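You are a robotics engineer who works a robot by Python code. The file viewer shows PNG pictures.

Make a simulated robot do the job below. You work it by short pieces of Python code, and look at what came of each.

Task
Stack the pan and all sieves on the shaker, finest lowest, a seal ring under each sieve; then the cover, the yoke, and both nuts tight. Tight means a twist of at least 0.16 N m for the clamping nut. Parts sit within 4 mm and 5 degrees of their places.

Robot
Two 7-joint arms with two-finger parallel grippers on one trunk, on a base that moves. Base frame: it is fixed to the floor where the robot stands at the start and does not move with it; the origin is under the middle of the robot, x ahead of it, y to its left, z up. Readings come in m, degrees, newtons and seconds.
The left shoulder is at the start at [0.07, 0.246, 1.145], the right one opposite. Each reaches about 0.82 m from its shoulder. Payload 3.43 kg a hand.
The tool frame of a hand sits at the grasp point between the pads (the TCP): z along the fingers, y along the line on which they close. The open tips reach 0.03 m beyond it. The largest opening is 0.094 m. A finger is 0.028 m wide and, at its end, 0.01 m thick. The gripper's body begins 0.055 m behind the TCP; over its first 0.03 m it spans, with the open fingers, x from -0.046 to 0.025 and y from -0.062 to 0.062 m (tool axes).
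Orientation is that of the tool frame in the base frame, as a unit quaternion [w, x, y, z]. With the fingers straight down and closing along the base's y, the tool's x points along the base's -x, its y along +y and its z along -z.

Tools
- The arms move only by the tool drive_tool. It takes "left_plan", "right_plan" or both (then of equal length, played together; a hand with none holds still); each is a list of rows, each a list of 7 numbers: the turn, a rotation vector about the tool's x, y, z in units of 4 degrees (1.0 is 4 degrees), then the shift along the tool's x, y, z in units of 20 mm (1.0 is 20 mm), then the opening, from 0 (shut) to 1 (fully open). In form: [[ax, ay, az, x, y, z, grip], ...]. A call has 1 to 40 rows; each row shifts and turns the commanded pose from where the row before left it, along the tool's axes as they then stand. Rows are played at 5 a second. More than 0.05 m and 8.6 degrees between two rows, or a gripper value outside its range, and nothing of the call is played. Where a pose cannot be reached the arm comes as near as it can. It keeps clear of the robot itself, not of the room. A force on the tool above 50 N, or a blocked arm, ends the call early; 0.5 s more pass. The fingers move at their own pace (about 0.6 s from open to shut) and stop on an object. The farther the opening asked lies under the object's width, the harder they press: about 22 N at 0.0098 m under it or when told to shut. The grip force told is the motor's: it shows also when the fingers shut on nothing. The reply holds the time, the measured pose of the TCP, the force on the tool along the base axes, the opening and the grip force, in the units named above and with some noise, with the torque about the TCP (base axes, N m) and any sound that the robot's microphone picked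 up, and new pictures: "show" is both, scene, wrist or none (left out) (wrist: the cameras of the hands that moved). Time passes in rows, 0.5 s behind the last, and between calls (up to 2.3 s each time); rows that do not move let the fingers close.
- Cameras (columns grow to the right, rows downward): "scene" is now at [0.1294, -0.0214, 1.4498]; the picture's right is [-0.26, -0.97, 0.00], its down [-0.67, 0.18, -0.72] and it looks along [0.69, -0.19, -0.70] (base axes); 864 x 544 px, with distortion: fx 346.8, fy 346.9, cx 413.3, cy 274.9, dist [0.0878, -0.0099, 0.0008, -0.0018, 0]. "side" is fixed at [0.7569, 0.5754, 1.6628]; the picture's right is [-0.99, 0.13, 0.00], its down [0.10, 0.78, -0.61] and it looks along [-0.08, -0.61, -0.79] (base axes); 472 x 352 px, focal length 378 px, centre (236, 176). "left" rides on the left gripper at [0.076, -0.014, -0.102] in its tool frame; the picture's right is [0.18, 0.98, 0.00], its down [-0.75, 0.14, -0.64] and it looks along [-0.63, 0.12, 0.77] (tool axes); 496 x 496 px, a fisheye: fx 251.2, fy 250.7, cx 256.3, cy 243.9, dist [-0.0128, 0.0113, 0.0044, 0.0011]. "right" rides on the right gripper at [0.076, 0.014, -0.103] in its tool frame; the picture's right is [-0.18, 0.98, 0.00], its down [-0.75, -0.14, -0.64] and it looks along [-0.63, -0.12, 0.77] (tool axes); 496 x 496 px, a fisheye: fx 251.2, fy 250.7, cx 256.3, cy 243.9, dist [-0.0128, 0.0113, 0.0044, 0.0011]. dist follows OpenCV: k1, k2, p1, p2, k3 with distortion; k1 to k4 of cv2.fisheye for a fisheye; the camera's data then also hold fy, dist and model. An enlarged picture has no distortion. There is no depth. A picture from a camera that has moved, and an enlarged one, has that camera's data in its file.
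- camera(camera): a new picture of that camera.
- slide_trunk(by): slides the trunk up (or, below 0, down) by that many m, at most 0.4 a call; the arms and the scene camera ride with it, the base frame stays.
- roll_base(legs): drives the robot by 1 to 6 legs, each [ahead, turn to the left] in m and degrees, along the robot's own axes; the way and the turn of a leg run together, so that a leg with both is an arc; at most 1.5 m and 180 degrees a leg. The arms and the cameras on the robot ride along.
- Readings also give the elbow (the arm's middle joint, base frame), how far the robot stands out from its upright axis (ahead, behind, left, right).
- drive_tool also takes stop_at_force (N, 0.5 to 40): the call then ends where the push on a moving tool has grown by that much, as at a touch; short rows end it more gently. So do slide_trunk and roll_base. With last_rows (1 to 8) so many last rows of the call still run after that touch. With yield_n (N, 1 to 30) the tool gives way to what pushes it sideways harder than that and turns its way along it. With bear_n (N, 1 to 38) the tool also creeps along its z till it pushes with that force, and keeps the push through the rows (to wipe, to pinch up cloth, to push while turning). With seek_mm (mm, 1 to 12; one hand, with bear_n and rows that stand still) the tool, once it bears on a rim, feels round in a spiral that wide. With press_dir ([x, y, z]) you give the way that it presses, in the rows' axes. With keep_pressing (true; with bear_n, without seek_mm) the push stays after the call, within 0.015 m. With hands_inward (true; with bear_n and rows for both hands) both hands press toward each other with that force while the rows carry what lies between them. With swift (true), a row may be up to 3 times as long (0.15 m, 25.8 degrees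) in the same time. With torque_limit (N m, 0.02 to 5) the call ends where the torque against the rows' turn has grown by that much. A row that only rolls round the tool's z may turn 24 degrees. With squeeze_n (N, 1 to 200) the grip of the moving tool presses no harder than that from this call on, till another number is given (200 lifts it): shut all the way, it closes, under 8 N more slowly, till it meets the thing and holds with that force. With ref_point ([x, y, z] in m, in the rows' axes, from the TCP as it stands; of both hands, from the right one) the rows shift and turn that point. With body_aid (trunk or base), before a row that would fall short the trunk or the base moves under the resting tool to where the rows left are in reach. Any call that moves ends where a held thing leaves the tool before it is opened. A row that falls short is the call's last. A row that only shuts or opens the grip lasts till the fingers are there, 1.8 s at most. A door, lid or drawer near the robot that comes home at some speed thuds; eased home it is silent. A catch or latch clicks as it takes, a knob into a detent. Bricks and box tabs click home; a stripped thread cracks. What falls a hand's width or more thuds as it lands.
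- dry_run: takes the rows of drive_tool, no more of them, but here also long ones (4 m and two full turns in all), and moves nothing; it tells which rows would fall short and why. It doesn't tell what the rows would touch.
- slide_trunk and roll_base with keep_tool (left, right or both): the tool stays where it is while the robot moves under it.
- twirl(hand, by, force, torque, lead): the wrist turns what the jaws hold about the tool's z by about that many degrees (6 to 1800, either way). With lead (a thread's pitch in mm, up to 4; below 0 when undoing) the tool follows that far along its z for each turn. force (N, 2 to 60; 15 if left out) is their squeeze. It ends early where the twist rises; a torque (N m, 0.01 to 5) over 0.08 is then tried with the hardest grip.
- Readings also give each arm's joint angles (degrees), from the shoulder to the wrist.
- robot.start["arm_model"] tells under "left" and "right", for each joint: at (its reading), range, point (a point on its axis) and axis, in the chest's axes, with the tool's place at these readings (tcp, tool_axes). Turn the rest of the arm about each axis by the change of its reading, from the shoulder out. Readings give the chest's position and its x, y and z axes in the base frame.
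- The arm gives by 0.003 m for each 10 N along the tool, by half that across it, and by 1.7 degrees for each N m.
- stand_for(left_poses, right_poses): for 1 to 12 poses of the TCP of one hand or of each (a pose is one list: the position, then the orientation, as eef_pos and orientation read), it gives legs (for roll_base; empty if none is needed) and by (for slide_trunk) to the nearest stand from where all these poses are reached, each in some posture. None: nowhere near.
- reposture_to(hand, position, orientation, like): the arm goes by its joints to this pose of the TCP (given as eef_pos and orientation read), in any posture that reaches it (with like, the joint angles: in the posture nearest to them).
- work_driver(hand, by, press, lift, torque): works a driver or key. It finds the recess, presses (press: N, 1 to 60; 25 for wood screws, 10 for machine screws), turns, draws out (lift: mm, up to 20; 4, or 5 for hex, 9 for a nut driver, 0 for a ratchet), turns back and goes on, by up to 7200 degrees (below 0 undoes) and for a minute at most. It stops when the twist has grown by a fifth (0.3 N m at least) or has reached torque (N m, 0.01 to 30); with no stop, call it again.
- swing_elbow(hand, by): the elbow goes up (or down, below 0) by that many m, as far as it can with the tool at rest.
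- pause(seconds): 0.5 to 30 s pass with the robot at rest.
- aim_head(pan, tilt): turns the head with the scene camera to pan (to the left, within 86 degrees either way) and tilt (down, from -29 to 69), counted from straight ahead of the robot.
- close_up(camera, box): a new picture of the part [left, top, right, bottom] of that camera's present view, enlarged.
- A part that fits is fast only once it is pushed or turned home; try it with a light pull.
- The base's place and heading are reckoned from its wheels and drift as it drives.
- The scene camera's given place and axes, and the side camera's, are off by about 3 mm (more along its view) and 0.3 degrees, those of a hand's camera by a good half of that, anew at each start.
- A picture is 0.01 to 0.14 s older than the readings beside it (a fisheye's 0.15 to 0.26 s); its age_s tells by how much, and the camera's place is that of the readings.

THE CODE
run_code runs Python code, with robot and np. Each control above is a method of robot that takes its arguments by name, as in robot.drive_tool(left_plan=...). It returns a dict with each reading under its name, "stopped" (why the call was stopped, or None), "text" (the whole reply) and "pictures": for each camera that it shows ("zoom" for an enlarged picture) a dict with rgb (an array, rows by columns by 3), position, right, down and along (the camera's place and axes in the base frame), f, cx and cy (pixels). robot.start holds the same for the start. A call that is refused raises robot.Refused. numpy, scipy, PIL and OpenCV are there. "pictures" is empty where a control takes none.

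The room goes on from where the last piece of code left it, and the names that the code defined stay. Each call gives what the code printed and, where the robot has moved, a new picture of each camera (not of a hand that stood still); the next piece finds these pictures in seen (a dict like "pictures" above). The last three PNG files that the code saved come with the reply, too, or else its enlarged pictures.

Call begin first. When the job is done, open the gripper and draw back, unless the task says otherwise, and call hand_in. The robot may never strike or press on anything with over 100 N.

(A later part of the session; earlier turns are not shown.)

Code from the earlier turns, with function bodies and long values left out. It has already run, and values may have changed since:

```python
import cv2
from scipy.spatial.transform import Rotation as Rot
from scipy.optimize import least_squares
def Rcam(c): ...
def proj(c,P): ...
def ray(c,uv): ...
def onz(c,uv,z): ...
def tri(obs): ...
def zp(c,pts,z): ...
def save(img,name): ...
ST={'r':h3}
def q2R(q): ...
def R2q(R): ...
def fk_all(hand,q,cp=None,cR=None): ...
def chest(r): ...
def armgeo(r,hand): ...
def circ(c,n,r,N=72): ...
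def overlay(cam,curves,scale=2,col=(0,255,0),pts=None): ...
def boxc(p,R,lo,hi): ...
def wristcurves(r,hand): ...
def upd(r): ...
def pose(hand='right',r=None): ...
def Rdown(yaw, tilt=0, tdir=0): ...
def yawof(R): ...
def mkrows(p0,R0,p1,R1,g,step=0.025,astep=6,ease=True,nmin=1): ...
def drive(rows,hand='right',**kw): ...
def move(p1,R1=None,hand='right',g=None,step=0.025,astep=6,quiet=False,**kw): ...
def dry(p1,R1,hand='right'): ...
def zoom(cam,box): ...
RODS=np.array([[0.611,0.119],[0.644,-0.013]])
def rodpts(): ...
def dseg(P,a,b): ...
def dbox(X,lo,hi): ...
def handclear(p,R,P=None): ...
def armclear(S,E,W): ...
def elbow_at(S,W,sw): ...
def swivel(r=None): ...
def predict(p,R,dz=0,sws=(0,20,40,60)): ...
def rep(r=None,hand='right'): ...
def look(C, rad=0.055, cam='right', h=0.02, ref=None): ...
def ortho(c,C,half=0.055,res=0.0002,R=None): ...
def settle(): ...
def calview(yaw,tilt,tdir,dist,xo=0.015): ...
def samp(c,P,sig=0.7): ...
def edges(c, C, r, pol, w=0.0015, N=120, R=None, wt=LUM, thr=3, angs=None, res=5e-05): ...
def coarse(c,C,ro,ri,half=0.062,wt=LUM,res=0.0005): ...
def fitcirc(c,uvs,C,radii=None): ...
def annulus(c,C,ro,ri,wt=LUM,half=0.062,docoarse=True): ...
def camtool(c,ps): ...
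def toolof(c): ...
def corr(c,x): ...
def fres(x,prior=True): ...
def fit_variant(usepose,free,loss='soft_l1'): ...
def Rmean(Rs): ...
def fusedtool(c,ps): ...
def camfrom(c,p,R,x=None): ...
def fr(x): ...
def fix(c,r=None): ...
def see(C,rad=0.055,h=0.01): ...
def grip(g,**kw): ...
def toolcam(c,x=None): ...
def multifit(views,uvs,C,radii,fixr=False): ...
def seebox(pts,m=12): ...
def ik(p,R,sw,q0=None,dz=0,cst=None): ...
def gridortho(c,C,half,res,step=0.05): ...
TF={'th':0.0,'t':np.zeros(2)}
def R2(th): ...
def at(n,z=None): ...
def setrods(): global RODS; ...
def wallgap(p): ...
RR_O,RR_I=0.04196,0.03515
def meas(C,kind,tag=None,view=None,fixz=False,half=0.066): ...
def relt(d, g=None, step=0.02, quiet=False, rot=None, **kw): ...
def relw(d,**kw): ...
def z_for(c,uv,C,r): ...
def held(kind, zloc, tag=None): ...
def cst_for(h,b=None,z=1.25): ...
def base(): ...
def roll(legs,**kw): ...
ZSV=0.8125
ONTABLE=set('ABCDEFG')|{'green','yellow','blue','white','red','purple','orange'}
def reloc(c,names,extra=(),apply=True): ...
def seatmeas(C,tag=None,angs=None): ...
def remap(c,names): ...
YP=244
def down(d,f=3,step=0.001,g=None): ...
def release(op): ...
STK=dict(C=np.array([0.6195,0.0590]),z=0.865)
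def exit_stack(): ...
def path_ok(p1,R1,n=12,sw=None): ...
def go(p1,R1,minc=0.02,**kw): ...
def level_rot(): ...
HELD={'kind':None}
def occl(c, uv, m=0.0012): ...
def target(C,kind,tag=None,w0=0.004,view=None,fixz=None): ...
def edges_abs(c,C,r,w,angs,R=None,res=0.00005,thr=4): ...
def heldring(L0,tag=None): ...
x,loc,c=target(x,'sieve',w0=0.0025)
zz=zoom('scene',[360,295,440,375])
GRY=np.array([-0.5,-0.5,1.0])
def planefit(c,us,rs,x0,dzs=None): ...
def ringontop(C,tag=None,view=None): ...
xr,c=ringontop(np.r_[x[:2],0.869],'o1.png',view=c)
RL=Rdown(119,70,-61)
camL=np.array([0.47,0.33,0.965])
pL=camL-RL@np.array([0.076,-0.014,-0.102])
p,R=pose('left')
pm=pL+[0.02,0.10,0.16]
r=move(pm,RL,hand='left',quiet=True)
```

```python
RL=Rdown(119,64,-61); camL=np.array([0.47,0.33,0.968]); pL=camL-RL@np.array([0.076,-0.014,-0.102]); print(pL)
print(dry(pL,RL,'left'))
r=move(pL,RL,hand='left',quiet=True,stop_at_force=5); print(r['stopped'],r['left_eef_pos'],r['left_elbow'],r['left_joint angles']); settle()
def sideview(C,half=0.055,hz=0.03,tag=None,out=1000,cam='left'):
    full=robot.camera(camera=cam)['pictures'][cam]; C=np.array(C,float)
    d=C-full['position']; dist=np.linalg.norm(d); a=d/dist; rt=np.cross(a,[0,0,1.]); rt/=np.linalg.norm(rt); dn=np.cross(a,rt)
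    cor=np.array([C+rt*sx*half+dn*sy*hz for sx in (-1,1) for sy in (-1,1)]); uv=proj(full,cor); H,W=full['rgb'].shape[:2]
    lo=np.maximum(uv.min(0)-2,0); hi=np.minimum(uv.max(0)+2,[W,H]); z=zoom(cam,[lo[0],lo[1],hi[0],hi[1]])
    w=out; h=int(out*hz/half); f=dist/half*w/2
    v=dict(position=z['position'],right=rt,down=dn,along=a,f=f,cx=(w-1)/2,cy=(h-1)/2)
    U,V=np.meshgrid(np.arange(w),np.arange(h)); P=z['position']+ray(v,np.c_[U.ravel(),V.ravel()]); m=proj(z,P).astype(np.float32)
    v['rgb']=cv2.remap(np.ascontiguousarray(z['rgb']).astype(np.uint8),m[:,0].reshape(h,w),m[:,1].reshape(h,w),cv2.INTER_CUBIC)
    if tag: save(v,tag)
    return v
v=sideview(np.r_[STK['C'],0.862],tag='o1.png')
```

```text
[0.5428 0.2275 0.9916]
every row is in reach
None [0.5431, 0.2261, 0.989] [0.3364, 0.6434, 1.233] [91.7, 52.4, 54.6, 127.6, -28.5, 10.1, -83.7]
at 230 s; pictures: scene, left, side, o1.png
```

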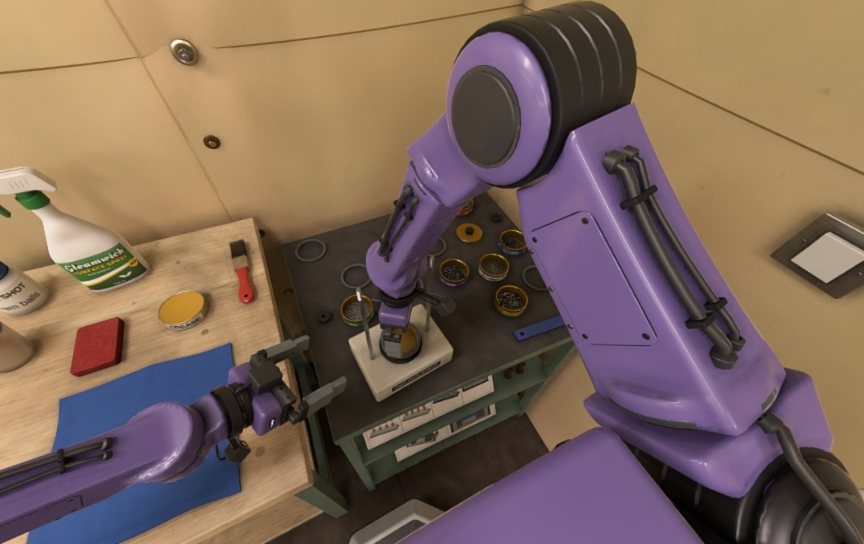

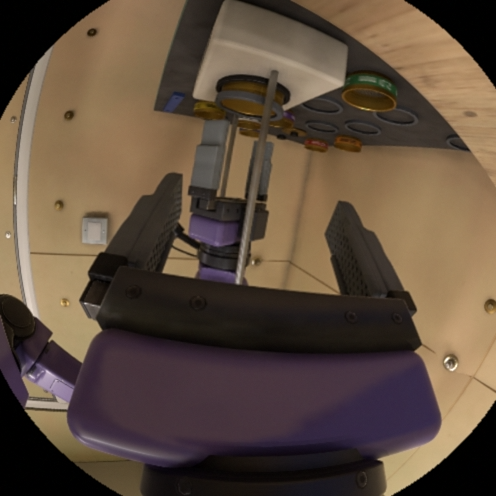

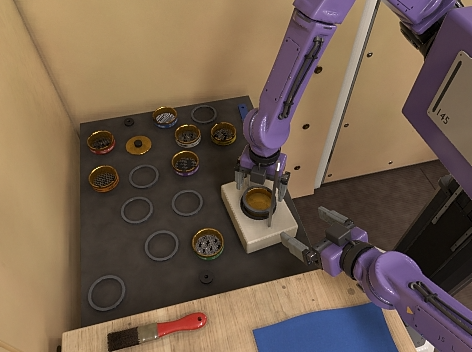

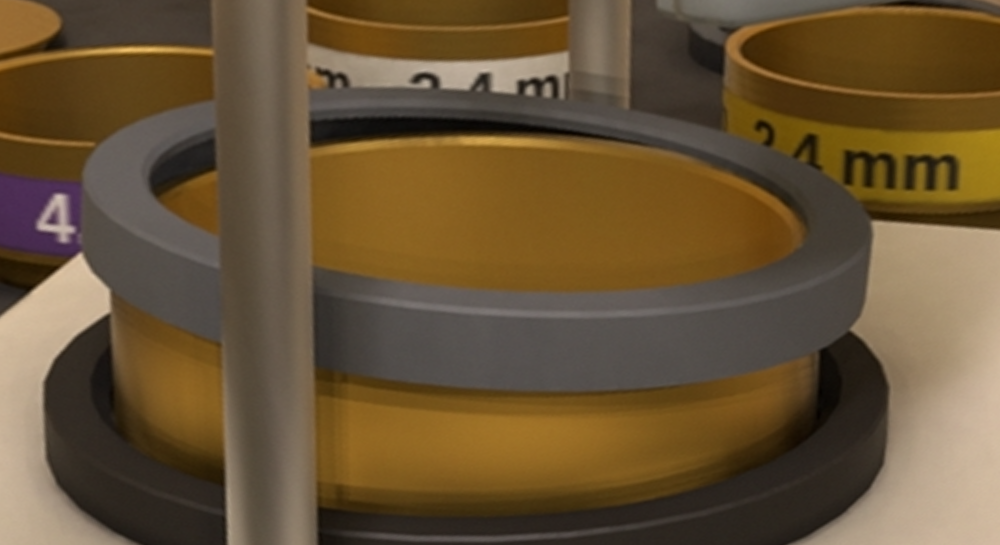

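```python
def ringfree(C,tag=None,view=None,nrm=None):
    # tilt-tolerant fit of a ring lying on the stack
    c=view or see(C,0.056,0.012); x=np.array(C,float); p,R=c['tool']; a0=np.degrees(np.arctan2(*(c['position']-x)[[1,0]]))
    ln=np.zeros(2) if nrm is None else np.array(nrm)
    for w in (0.0025,0.001,0.0006):
        Rr=Rot.from_rotvec(np.radians([-ln[1],ln[0],0])).as_matrix()
        ui,_=edges(c,x,RR_I,+1,w,angs=np.linspace(a0-60,a0+60,90),wt=GRY,R=Rr); uo=edges_abs(c,x,RR_O,w,np.linspace(a0+180-100,a0+180+100,150),R=Rr)
        k=HELD['kind']; HELD['kind']=None; ui=ui[~occl(c,ui)]; uo=uo[~occl(c,uo)]; HELD['kind']=k
        x,ln,e=planefit(c,[uo,ui],[RR_O,RR_I],x)
    loc=R.T@(x-p); print(f'  ring: {x} lean {ln.round(2)} e={e:.3f} n={len(uo)},{len(ui)} tool={(loc*1000).round(2)}')
    if tag:
        n=np.r_[np.radians(ln),1]; save(overlay(c,[circ(x,n,RR_O),circ(x,n,RR_I)],scale=2),tag)
    return x,loc,ln,c
xr,loc,ln,c=ringfree([0.6191,0.0575,0.8698],nrm=[-2.8,-2.5])
relt([loc[0],loc[1],loc[2]-0.0245],step=0.008,stop_at_force=3); settle()
xr,loc,ln,c=ringfree(xr,nrm=ln)
v=sideview(np.r_[STK['C'],0.862],tag='o1.png')
```

```text
ring: [0.6191 0.0575 0.8697] lean [-3.04 -2.6 ] e=0.046 n=150,90 tool=[ 0.59 -0.38 61.42]
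t=232.4 p=[0.619  0.0572 0.8944] yaw=244.1 z=[ 0.002  0.001 -1.   ] F=[-0.3, 0.0, -0.6] M=[0.02, -0.01, 0.04] op=0.094 gf=0.2 stop=None
    q [126.3, -7.5, 8.8, 107.5, -3.1, -21.3, -29.8] sw 3 wall 0.45 clr 0.02 fore 0.013 wrist cz 1.2453
  ring: [0.6188 0.0583 0.8697] lean [-3.19 -2.62] e=0.047 n=146,90 tool=[-0.72  1.09 24.64]
at 233 s; pictures: scene, right, side, o1.png
```

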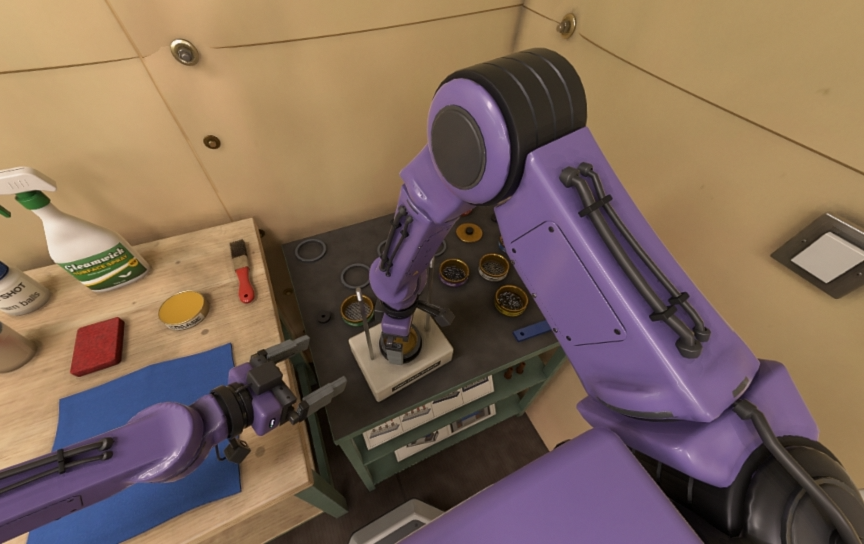

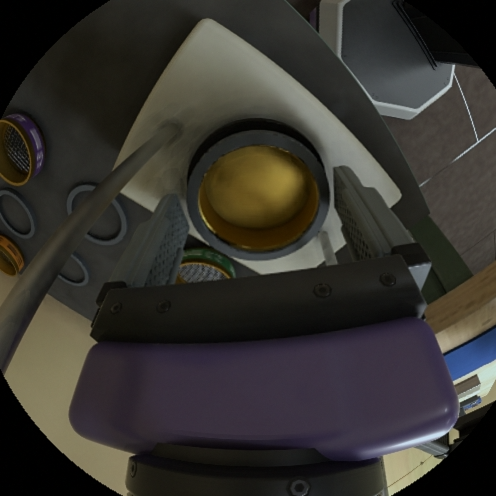

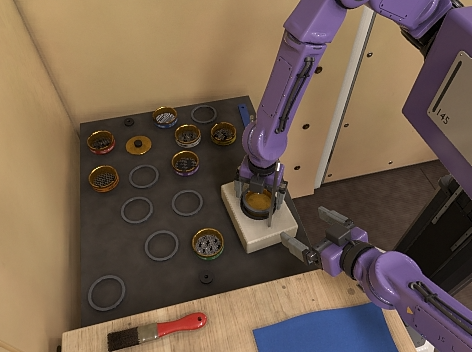

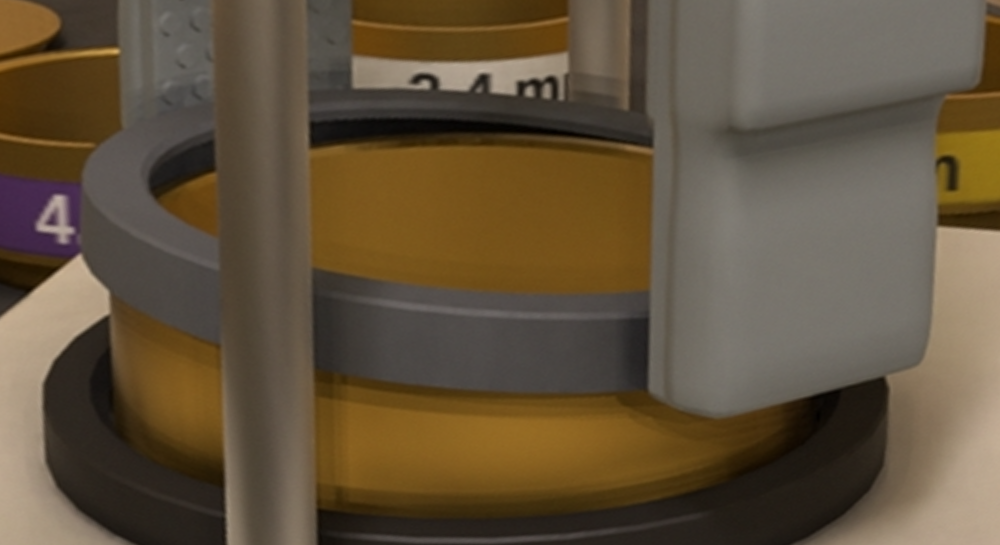

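```python
relt([0,0.0005,0]); grip(0.0,squeeze_n=8); settle(); rep()
xr,loc,ln,c=ringfree(xr,nrm=ln)
relt([-0.0013,0,0]); settle(); rep()
xr,loc,ln,c=ringfree(xr,nrm=ln)
v=sideview(np.r_[STK['C'],0.862],tag='o1.png')
down(0.006,f=3,step=0.0005); settle(); rep()
xr,loc,ln,c=ringfree(xr-[0,0,0.001],nrm=ln/2,tag='o3.png')
v=sideview(np.r_[STK['C'],0.862],tag='o2.png')
```

```text
t=233.3 p=[0.6189 0.0572 0.8943] yaw=244.1 z=[ 0.002  0.001 -1.   ] F=[-0.3, -0.1, -0.6] M=[0.0, -0.02, 0.0] op=0.094 gf=0.1 stop=None
    q [126.3, -7.5, 8.8, 107.5, -3.1, -21.3, -29.8] sw 3 wall 0.45 clr 0.02 fore 0.013 wrist cz 1.2453
t=235.2 p=[0.6185 0.0563 0.8936] yaw=244.1 z=[ 0.002  0.001 -1.   ] F=[0.5, -0.1, 0.0] M=[0.03, 0.02, 0.0] op=0.0851 gf=6.4 stop=None
    q [126.3, -7.6, 8.8, 107.6, -3.1, -21.3, -29.7] sw 3 wall 0.45 clr 0.021 fore 0.013 wrist cz 1.2453
  ring: [0.619  0.0581 0.8687] lean [-3.15 -2.41] e=0.048 n=107,90 tool=[-0.73  0.09 24.48]
t=235.8 p=[0.6187 0.0579 0.8936] yaw=244.2 z=[ 0.002  0.001 -1.   ] F=[0.3, 0.2, 0.1] M=[-0.04, 0.04, 0.0] op=0.0852 gf=6.7 stop=None
    q [126.2, -7.7, 8.9, 107.4, -3.1, -21.4, -29.6] sw 3 wall 0.45 clr 0.021 fore 0.013 wrist cz 1.2453
t=236.4 p=[0.6187 0.0582 0.8936] yaw=244.2 z=[ 0.002  0.001 -1.   ] F=[0.2, 0.4, 0.5] M=[-0.04, 0.01, 0.02] op=0.0851 gf=6.7 stop=None
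    q [126.2, -7.7, 8.9, 107.4, -3.0, -21.4, -29.6] sw 2 wall 0.45 clr 0.022 fore 0.012 wrist cz 1.2453
  ring: [0.6198 0.0593 0.8689] lean [-3.08 -2.35] e=0.050 n=105,90 tool=[-0.83  0.07 24.55]
t=238.8 p=[0.6193 0.0578 0.8901] yaw=244.2 z=[-0.002  0.003 -1.   ] F=[-1.3, 0.4, -0.3] M=[0.01, 0.01, 0.03] op=0.0851 gf=6.5 stop=stopped in row 10 (right hand): the force on the tool changed by as much as was asked; the commanded pose now lies on the row's line, as far along as the tool got
    q [125.7, -7.6, 8.9, 107.0, -3.1, -21.5, -29.7] sw 3 wall 0.45 clr 0.02 fore 0.013 wrist cz 1.2453
    TEXT: ["stopped in row 10 (right hand): the force on the tool changed by as much as was asked; the commanded pose now lies on the row's line, as far along as the tool got"]
t=239.4 p=[0.6194 0.0578 0.8902] yaw=244.2 z=[-0.002  0.003 -1.   ] F=[0.7, 0.3, 0.8] M=[-0.01, -0.01, -0.02] op=0.0851 gf=7.1 stop=None
    q [125.7, -7.6, 8.9, 107.0, -3.1, -21.5, -29.7] sw 3 wall 0.45 clr 0.02 fore 0.013 wrist cz 1.2453
  ring: [0.6195 0.0592 0.8658] lean [-0.58  0.57] e=0.041 n=112,90 tool=[-1.07  0.02 24.31]
at 239 s; pictures: scene, right, side, o1.png, o3.png, o2.png
```

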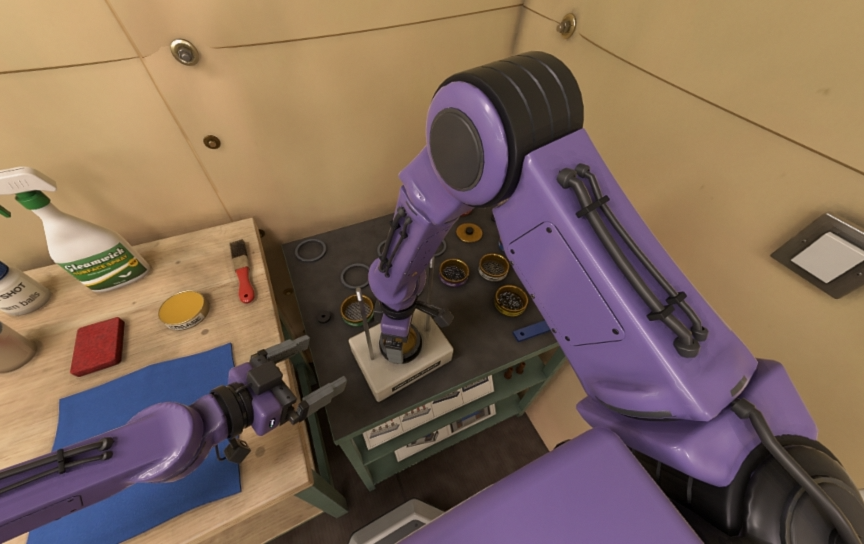

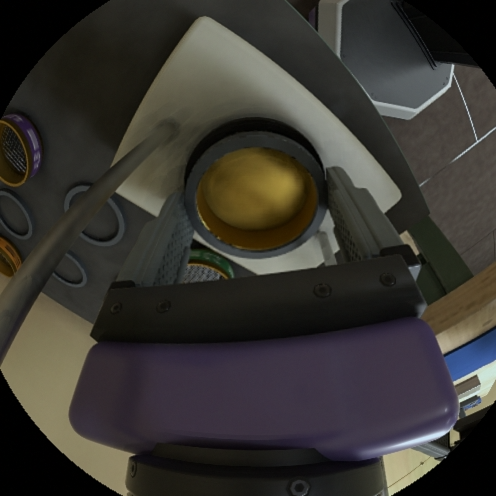

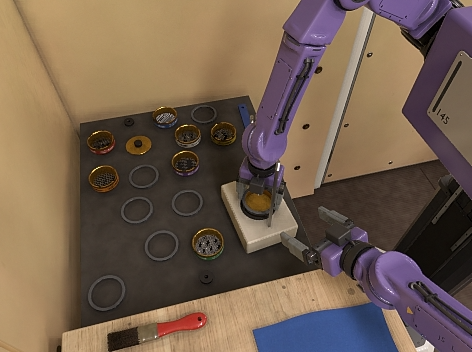

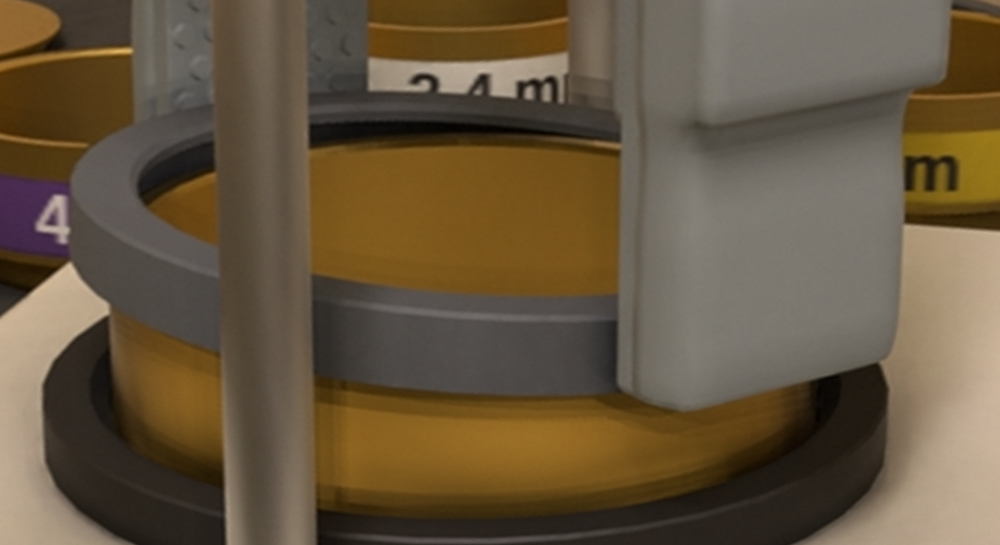

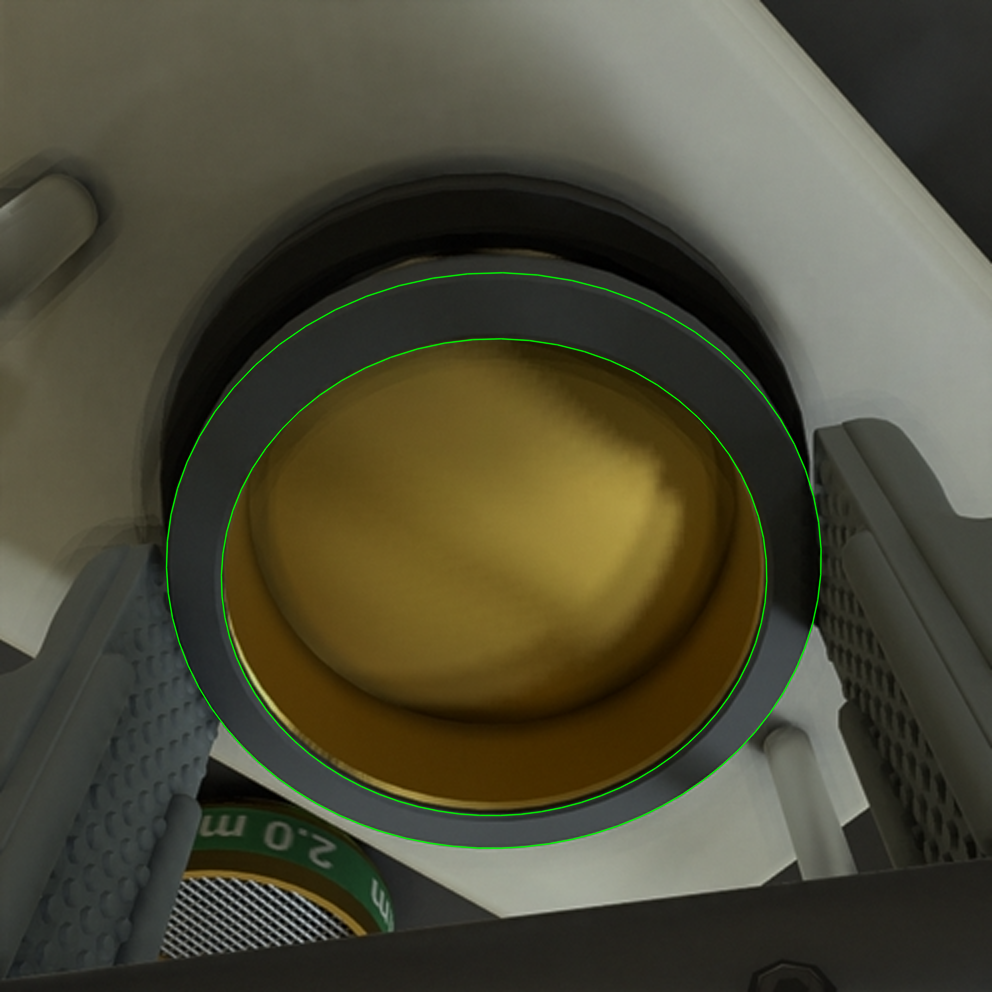

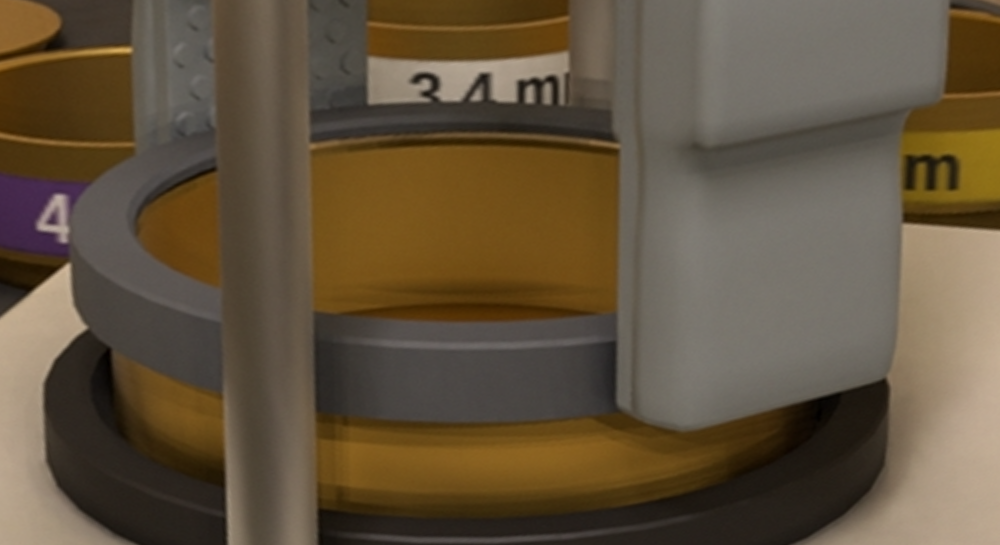

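```python
release(0.094); HELD['kind']=None
relt([0,0,-0.035],step=0.008); settle()
xr,loc,ln,c=ringfree(xr,nrm=[0,0])
v=sideview(np.r_[STK['C'],0.862],tag='o1.png')
STK['z']=xr[2]; STK['C']=xr[:2]
exit_stack()
print(predict(at('green',0.83),Rdown(215),sws=(-10,0,10,20)))
print(predict(at('green',0.83),Rdown(244),sws=(-10,0,10,20)))
print(predict(at('green',0.83),Rdown(284),sws=(-10,0,10,20)))
```

```text
t=240.5 p=[0.6193 0.058  0.8902] yaw=244.2 z=[ 0.008 -0.002 -1.   ] F=[0.2, 0.1, -0.4] M=[0.01, 0.0, 0.0] op=0.0937 gf=0.1 stop=None
    q [125.9, -8.1, 8.8, 107.4, -3.2, -20.8, -29.6] sw 3 wall 0.45 clr 0.022 fore 0.012 wrist cz 1.2453
t=242.3 p=[0.62   0.0577 0.924 ] yaw=244.2 z=[ 0.009  0.001 -1.   ] F=[-0.2, 0.2, -0.1] M=[0.0, 0.02, -0.05] op=0.0937 gf=0.0 stop=None
    q [131.8, -6.8, 9.9, 110.1, -2.3, -24.5, -28.7] sw 3 wall 0.45 clr 0.04 fore 0.015 wrist cz 1.2453
  ring: [0.6199 0.0596 0.8661] lean [-0.08  0.17] e=0.050 n=150,90 tool=[-0.46  1.27 57.82]
t=252.7 p=[0.6203 0.0592 1.1571] yaw=244.0 z=[-0.003 -0.007 -1.   ] F=[0.1, -0.3, 1.2] M=[0.01, -0.01, 0.0] op=0.0937 gf=0.0 stop=None
    q [164.7, 2.0, 15.3, 111.4, 10.0, -64.2, -18.4] sw 6 wall 0.40 clr 0.232 fore 0.044 fing cz 1.2453
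['reach 0.587', (np.float64(0.045), 'cam'), (-10, (np.float64(0.002), 'fore')), (0, (np.float64(0.01), 'fore')), (10, (np.float64(0.017), 'fore')), (20, (np.float64(0.023), 'fore'))]
['reach 0.587', (np.float64(0.067), 'cam'), (-10, (np.float64(0.002), 'fore')), (0, (np.float64(0.01), 'fore')), (10, (np.float64(0.017), 'fore')), (20, (np.float64(0.023), 'fore'))]
['reach 0.587', (np.float64(0.082), 'body'), (-10, (np.float64(0.002), 'fore')), (0, (np.float64(0.01), 'fore')), (10, (np.float64(0.017), 'fore')), (20, (np.float64(0.023), 'fore'))]
at 253 s; pictures: scene, right, side, o1.png
```

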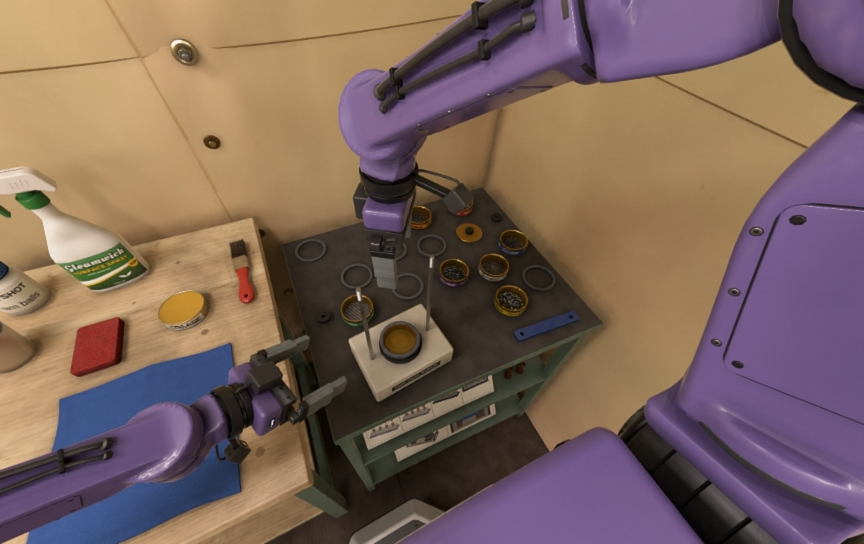

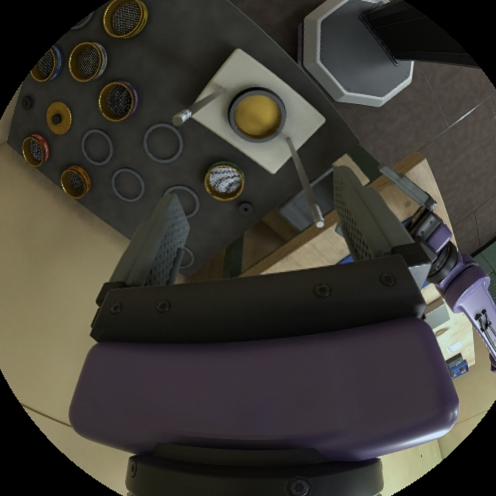

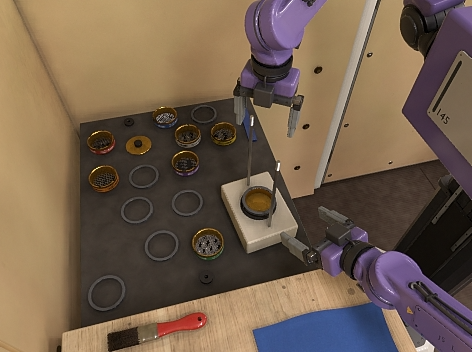

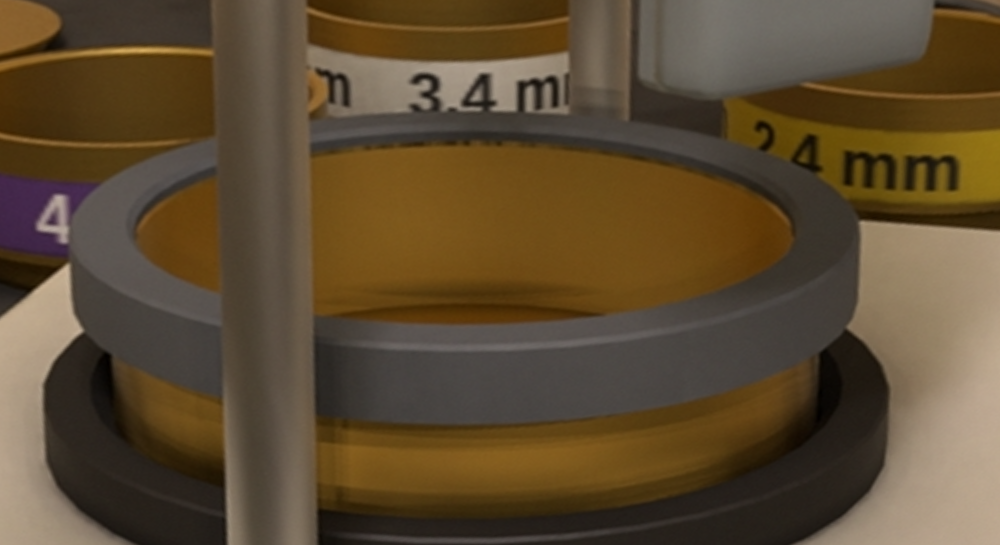

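```python
go(at('green',1.16),Rdown(244))
roll([[0,38]],keep_tool='right'); settle()
fl=fix(robot.camera(camera='right')['pictures']['right'])
reloc(fl,['B','C','D','E'])
print(predict(at('green',0.83),Rdown(244),sws=(-10,0,10,20,40)))
```

```text
path (0.028, 0.225, 0.356)
t=254.9 p=[0.756 0.135 1.16 ] yaw=243.4 z=[-0.006 -0.001 -1.   ] F=[0.0, -0.1, 0.1] M=[-0.05, 0.0, -0.05] op=0.0937 gf=0.2 stop=None
    q [136.8, -5.7, 16.4, 66.9, 16.6, -83.5, -11.6] sw 8 wall 0.44 clr 0.233 fore 0.096 fing cz 1.2453
t=261.1 p=[0.757  0.1477 1.1589] yaw=245.0 z=[-0.002  0.006 -1.   ] F=[0.1, 0.3, 0.6] M=[0.02, 0.01, -0.03] op=0.0937 gf=0.1 stop=None
    q [169.5, 11.1, -29.5, 110.6, 12.7, -64.4, -27.0] sw 4 wall 0.50 clr 0.219 upper 0.099 fing cz 1.2456
    base [0.1535, 0.1488, 48.8] [0.466, 0.272, 0.535, 0.518]
  reloc [ 0.9575 -0.0002 -0.0031] {'B': [-0.0, -0.3], 'C': [1.0, 0.2], 'D': [-0.3, -0.3], 'E': [-0.5, 0.4]}
['reach 0.453', (np.float64(0.068), 'cam'), (-10, (np.float64(0.058), 'fore')), (0, (np.float64(0.062), 'fore')), (10, (np.float64(0.066), 'fore')), (20, (np.float64(0.069), 'fore')), (40, (np.float64(0.052), 'fore'))]
at 262 s; pictures: scene, right, left, side
```

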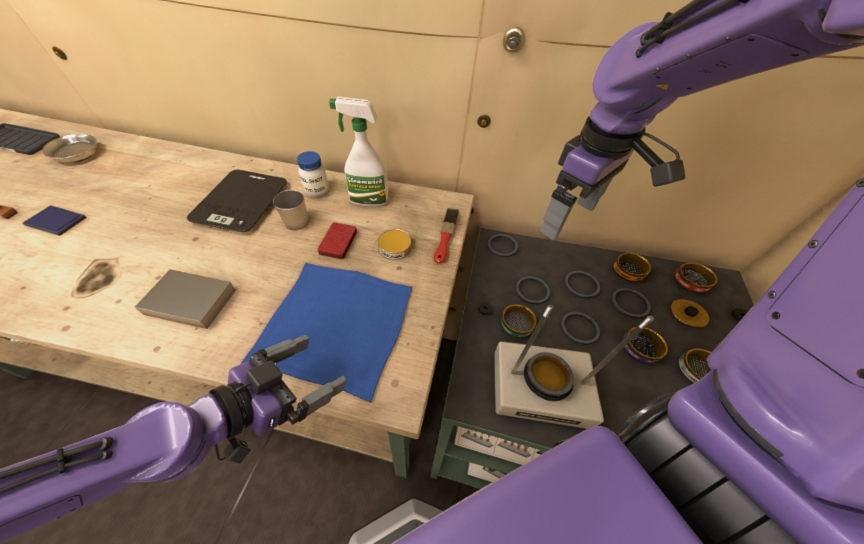

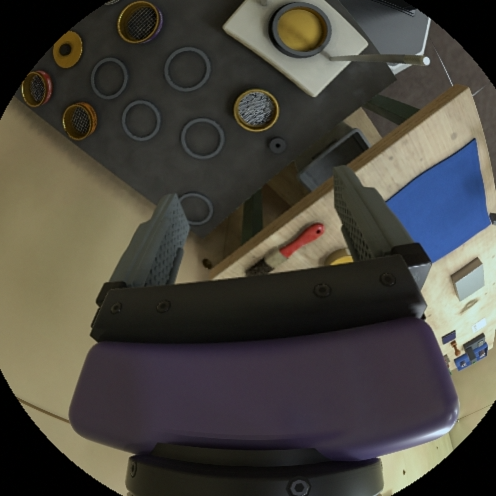

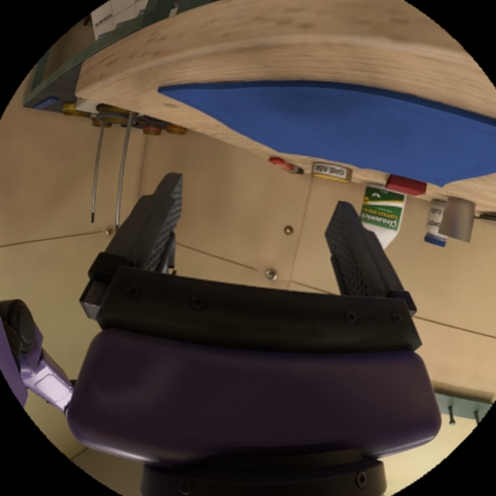

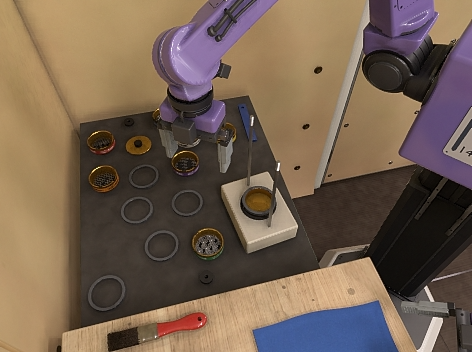

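```python
def pick_sieve(name,yaw,zh=0.885,C=None):
    C=at(name,ZSV) if C is None else C
    go(np.r_[C[:2],zh],Rdown(yaw),g=1.0); settle()
    x,loc,c=meas(C,'sieve')
    assert abs(x[2]-ZSV)<0.005
    r=relt([loc[0],loc[1],loc[2]-0.040],stop_at_force=4,quiet=True); assert not r['stopped']; settle()
    x,loc,c=meas(x,'sieve'); assert np.hypot(*loc[:2])<0.005
    r=relt([loc[0],loc[1],loc[2]-0.017],stop_at_force=4,quiet=True); assert not r['stopped']; settle()
    x,loc,c=meas(x,'sieve')
    if np.hypot(*loc[:2])>0.001: relt([loc[0],loc[1],0],quiet=True)
    grip(0.0,squeeze_n=15); settle(); rep()
    assert 0.074<ST['r']['right_opening']<0.080
    relt([0,0,-0.025],step=0.008,quiet=True); settle()
    HL,nrm,c=held('sieve',0.017,'o1.png'); HELD.update(kind='sieve',loc=HL); ONTABLE.discard(name)
    return HL
HL=pick_sieve('green',245)
```

```text
path (0.067, 0.074, 0.445)
t=264.9 p=[0.7578 0.1479 0.8839] yaw=244.9 z=[-0.002 -0.004 -1.   ] F=[-0.1, 0.5, 0.5] M=[0.03, -0.01, -0.02] op=0.0937 gf=0.0 stop=None
    q [128.2, 26.1, -18.9, 105.0, 4.3, -21.9, -41.4] sw -1 wall 0.53 clr 0.076 fore 0.068 cam cz 1.245
  meas sieve: C=[0.758  0.1482 0.813 ] (at given z [0.758  0.1483], r 38.01 34.78) e=0.106/0.047 n=221 tool=[-0.36 -0.21 71.15]
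  meas sieve: C=[0.7575 0.1484 0.8117] (at given z [0.7571 0.1478], r 37.56 34.42) e=0.106/0.039 n=224 tool=[ 0.49 -0.33 41.49]
  meas sieve: C=[0.7575 0.1474 0.8106] (at given z [0.7571 0.1468], r 37.55 34.31) e=0.112/0.046 n=228 tool=[-1.26  0.92 18.78]
t=272.7 p=[0.7576 0.1487 0.8294] yaw=244.9 z=[-0.005 -0.003 -1.   ] F=[0.1, 0.6, 0.8] M=[0.01, 0.01, -0.05] op=0.0775 gf=13.7 stop=None
    q [117.6, 28.9, -14.0, 98.7, 3.4, -17.9, -42.4] sw -1 wall 0.54 clr 0.063 fore 0.069 cam cz 1.245
  held sieve: level fit [ 0.07  0.01 19.45] e=0.044 n=233; free fit [ 0.03  0.01 19.6 ] lean x,y [0.2 0.1] e=0.043
at 275 s; pictures: scene, right, side, o1.png
```

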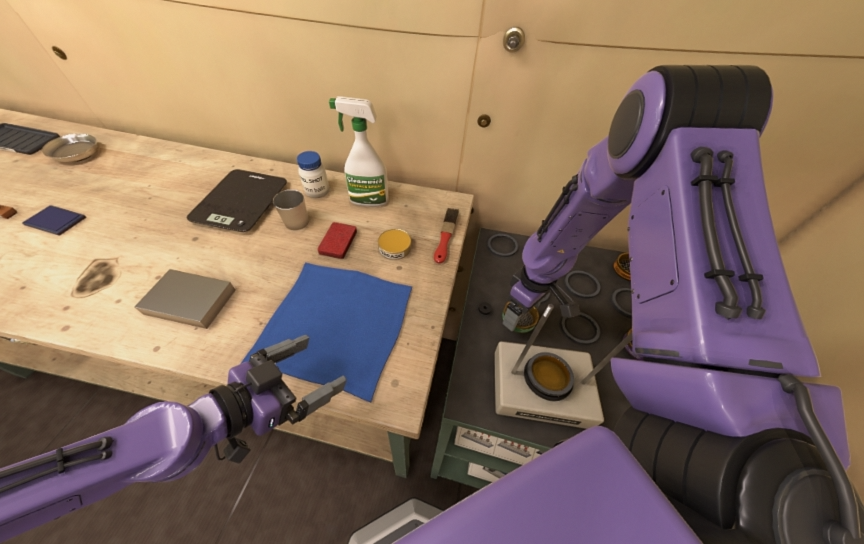

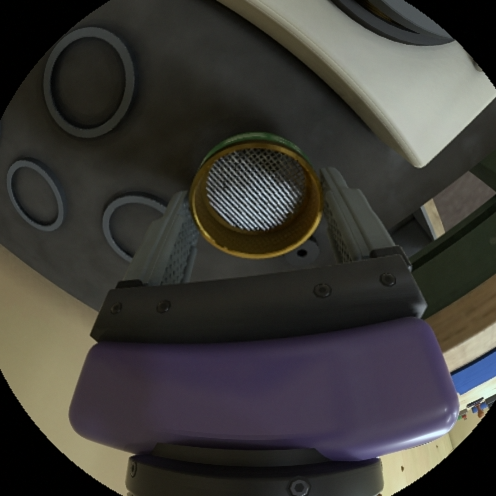

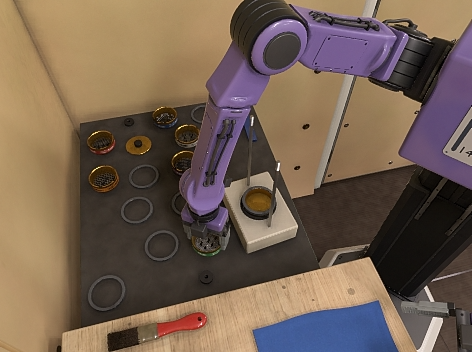

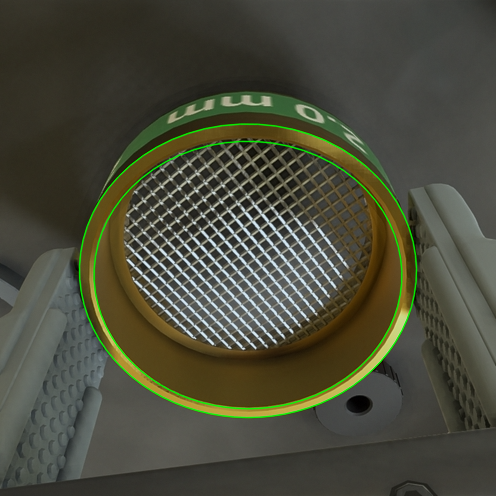

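```python
p,R=pose(); go([0.775,0.13,1.13],Rdown(245))
roll([[0,-36]],keep_tool='right'); settle()
fl=fix(robot.camera(camera='right')['pictures']['right'])
reloc(fl,['D','E','purple'])
print(at('seat'),RODS)
```

```text
path (0.066, 0.065, 0.455)
t=278.3 p=[0.7724 0.1277 1.1307] yaw=245.0 z=[-0.001  0.002 -1.   ] F=[-0.4, 0.3, -1.7] M=[-0.02, -0.01, -0.04] op=0.0775 gf=12.6 stop=None
    q [164.9, 12.1, -32.9, 109.8, 13.8, -59.7, -33.7] sw 1 wall 0.50 clr 0.225 upper 0.1 fing cz 1.2453
t=284.3 p=[0.7736 0.1102 1.1316] yaw=243.3 z=[ 0.007 -0.003 -1.   ] F=[0.2, 1.0, -0.2] M=[0.0, 0.0, 0.04] op=0.0775 gf=12.8 stop=None
    q [136.2, -8.4, 5.5, 70.0, 23.9, -77.1, -21.6] sw -3 wall 0.45 clr 0.216 fore 0.102 fing cz 1.246
    base [0.1505, 0.1434, 11.0] [0.66, 0.272, 0.536, 0.309]
  reloc [-0.7868 -0.0023  0.009 ] {'D': [-0.1, 0.4], 'E': [-1.3, -0.3], 'purple': [2.0, -0.2]}
[0.6245 0.0634] [[ 0.6084  0.1287]
 [ 0.6406 -0.0023]]
at 285 s; pictures: scene, right, left, side
```

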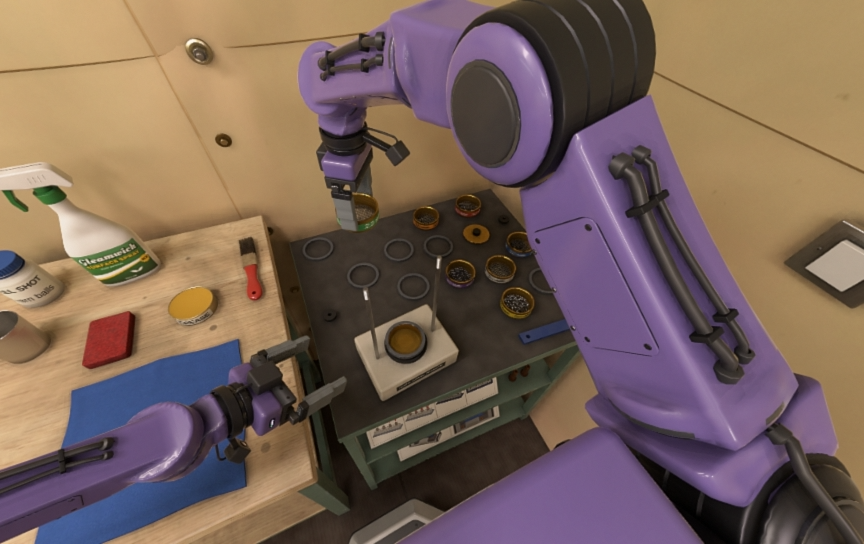

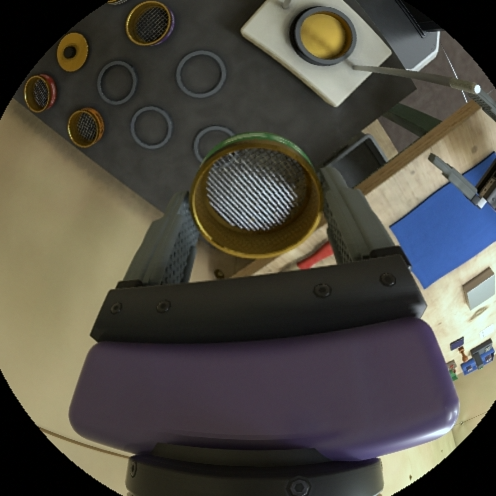

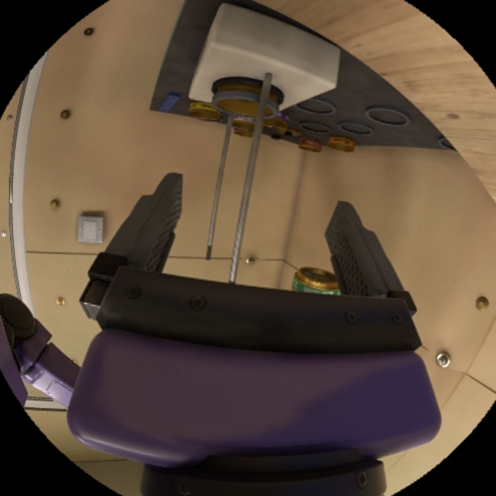

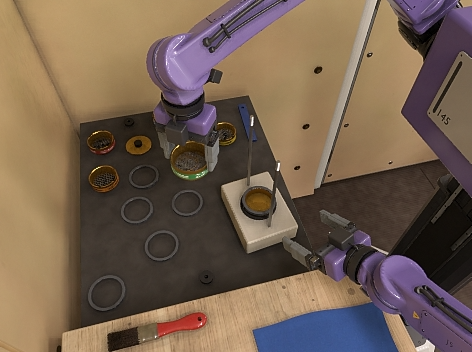

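```python
HRING=0.0075
def target_ring(C,tag=None,w0=0.003,freez=False,view=None,useouter=True):
    c=view or see(C,0.056,0.01); x=np.array(C,float); p,R=c['tool']; a0=np.degrees(np.arctan2(*(c['position']-x)[[1,0]]))
    for w in (w0,0.0012,0.0007):
        ui,_=edges(c,x,RR_I,+1,w,angs=np.linspace(a0-85,a0+85,170),wt=GRY,thr=4); ui=ui[~occl(c,ui)]
        ub=edges_abs(c,x-[0,0,HRING],RR_O,w,np.linspace(a0-50,a0+50,100)); ub=ub[~occl(c,ub)]
        uo=edges_abs(c,x,RR_O,w,np.linspace(a0+75,a0+285,200)); uo=uo[~occl(c,uo)]
        def parts(y):
            z=y[2] if freez else C[2]; out=[]
            for uv,r,dz in ((ui,RR_I,0),(uo,RR_O,0),(ub,RR_O,-HRING)):
                if len(uv): P=onz(c,uv,z+dz); out.append((np.hypot(P[:,0]-y[0],P[:,1]-y[1])-r)*1000)
                else: out.append(np.zeros(0))
            return out
        k=3 if (useouter and w<0.002) else 2
        s=least_squares(lambda y:np.r_[np.concatenate(parts(y)[:k]),(y[2]-C[2])*10],x,loss='cauchy',f_scale=0.15 if w<0.002 else 0.4,x_scale=0.001); x=s.x.copy()
        if not freez: x[2]=C[2]
    loc=R.T@(x-p)
    print(f'  target ring: C={x} tool={(loc*1000).round(2)}',[(len(a),round(float(np.median(a)),2),round(float(np.median(np.abs(a))),2)) if len(a) else None for a in parts(x)])
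    if tag:
        im=overlay(c,[circ(x,[0,0,1],RR_I),circ(x,[0,0,1],RR_O)],scale=1.6)
        for uv in (ui,uo,ub):
            for q in uv: cv2.circle(im,(int((q[0]+.5)*1.6),int((q[1]+.5)*1.6)),1,(255,0,0),-1)
        save(im,tag)
    return x,loc,c
def above_stack(z=1.17):
    p,R=pose(); Y=Rdown(YP+TF['th'])
    if p[2]<z-0.01: go(np.r_[p[:2],z],R,quiet=True)
    go(np.r_[at('seat'),z],Y); settle()
above_stack()
x,loc,c=target_ring(np.r_[at('seat'),STK['z']],w0=0.006,useouter=False,tag='o3.png')
assert np.linalg.norm(x[:2]-at('seat'))<0.008
move(np.r_[x[:2],STK['z']+0.0495+0.028],Rdown(YP+TF['th']),stop_at_force=5); settle()
x,loc,c=target_ring(x,'o1.png',useouter=False)
v=sideview(np.r_[x[:2],STK['z']+0.02],hz=0.045,tag='o2.png')
```

```text
path (0.1, 0.215, 0.425)
  path (0.042, 0.236, 0.384)
t=288.3 p=[0.6234 0.0648 1.1723] yaw=243.3 z=[-0.002 -0.004 -1.   ] F=[0.0, -0.5, -0.4] M=[0.0, 0.0, 0.01] op=0.0775 gf=13.2 stop=None
    q [168.0, -5.9, 9.5, 110.7, 22.4, -66.5, -25.9] sw -4 wall 0.44 clr 0.245 fore 0.055 fing cz 1.246
  target ring: C=[0.6187 0.0604 0.8661] tool=[  5.33   1.79 305.95] [(167, 0.06, 0.08), (44, 0.41, 0.41), (100, 0.15, 0.15)]
t=298.6 p=[0.6193 0.0588 0.9429] yaw=243.3 z=[-0.     0.004 -1.   ] F=[-1.8, -0.4, -0.4] M=[-0.02, 0.0, -0.01] op=0.0775 gf=12.4 stop=None
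    q [135.8, -9.9, 6.7, 112.6, 13.5, -26.0, -40.4] sw -2 wall 0.46 clr 0.054 fore 0.016 body cz 1.2482
  target ring: C=[0.62   0.0606 0.8661] tool=[-1.31 -0.16 76.87] [(83, 0.0, 0.05), (3, 0.1, 0.1), (95, 0.05, 0.05)]
at 299 s; pictures: scene, right, side, o3.png, o1.png, o2.png
```

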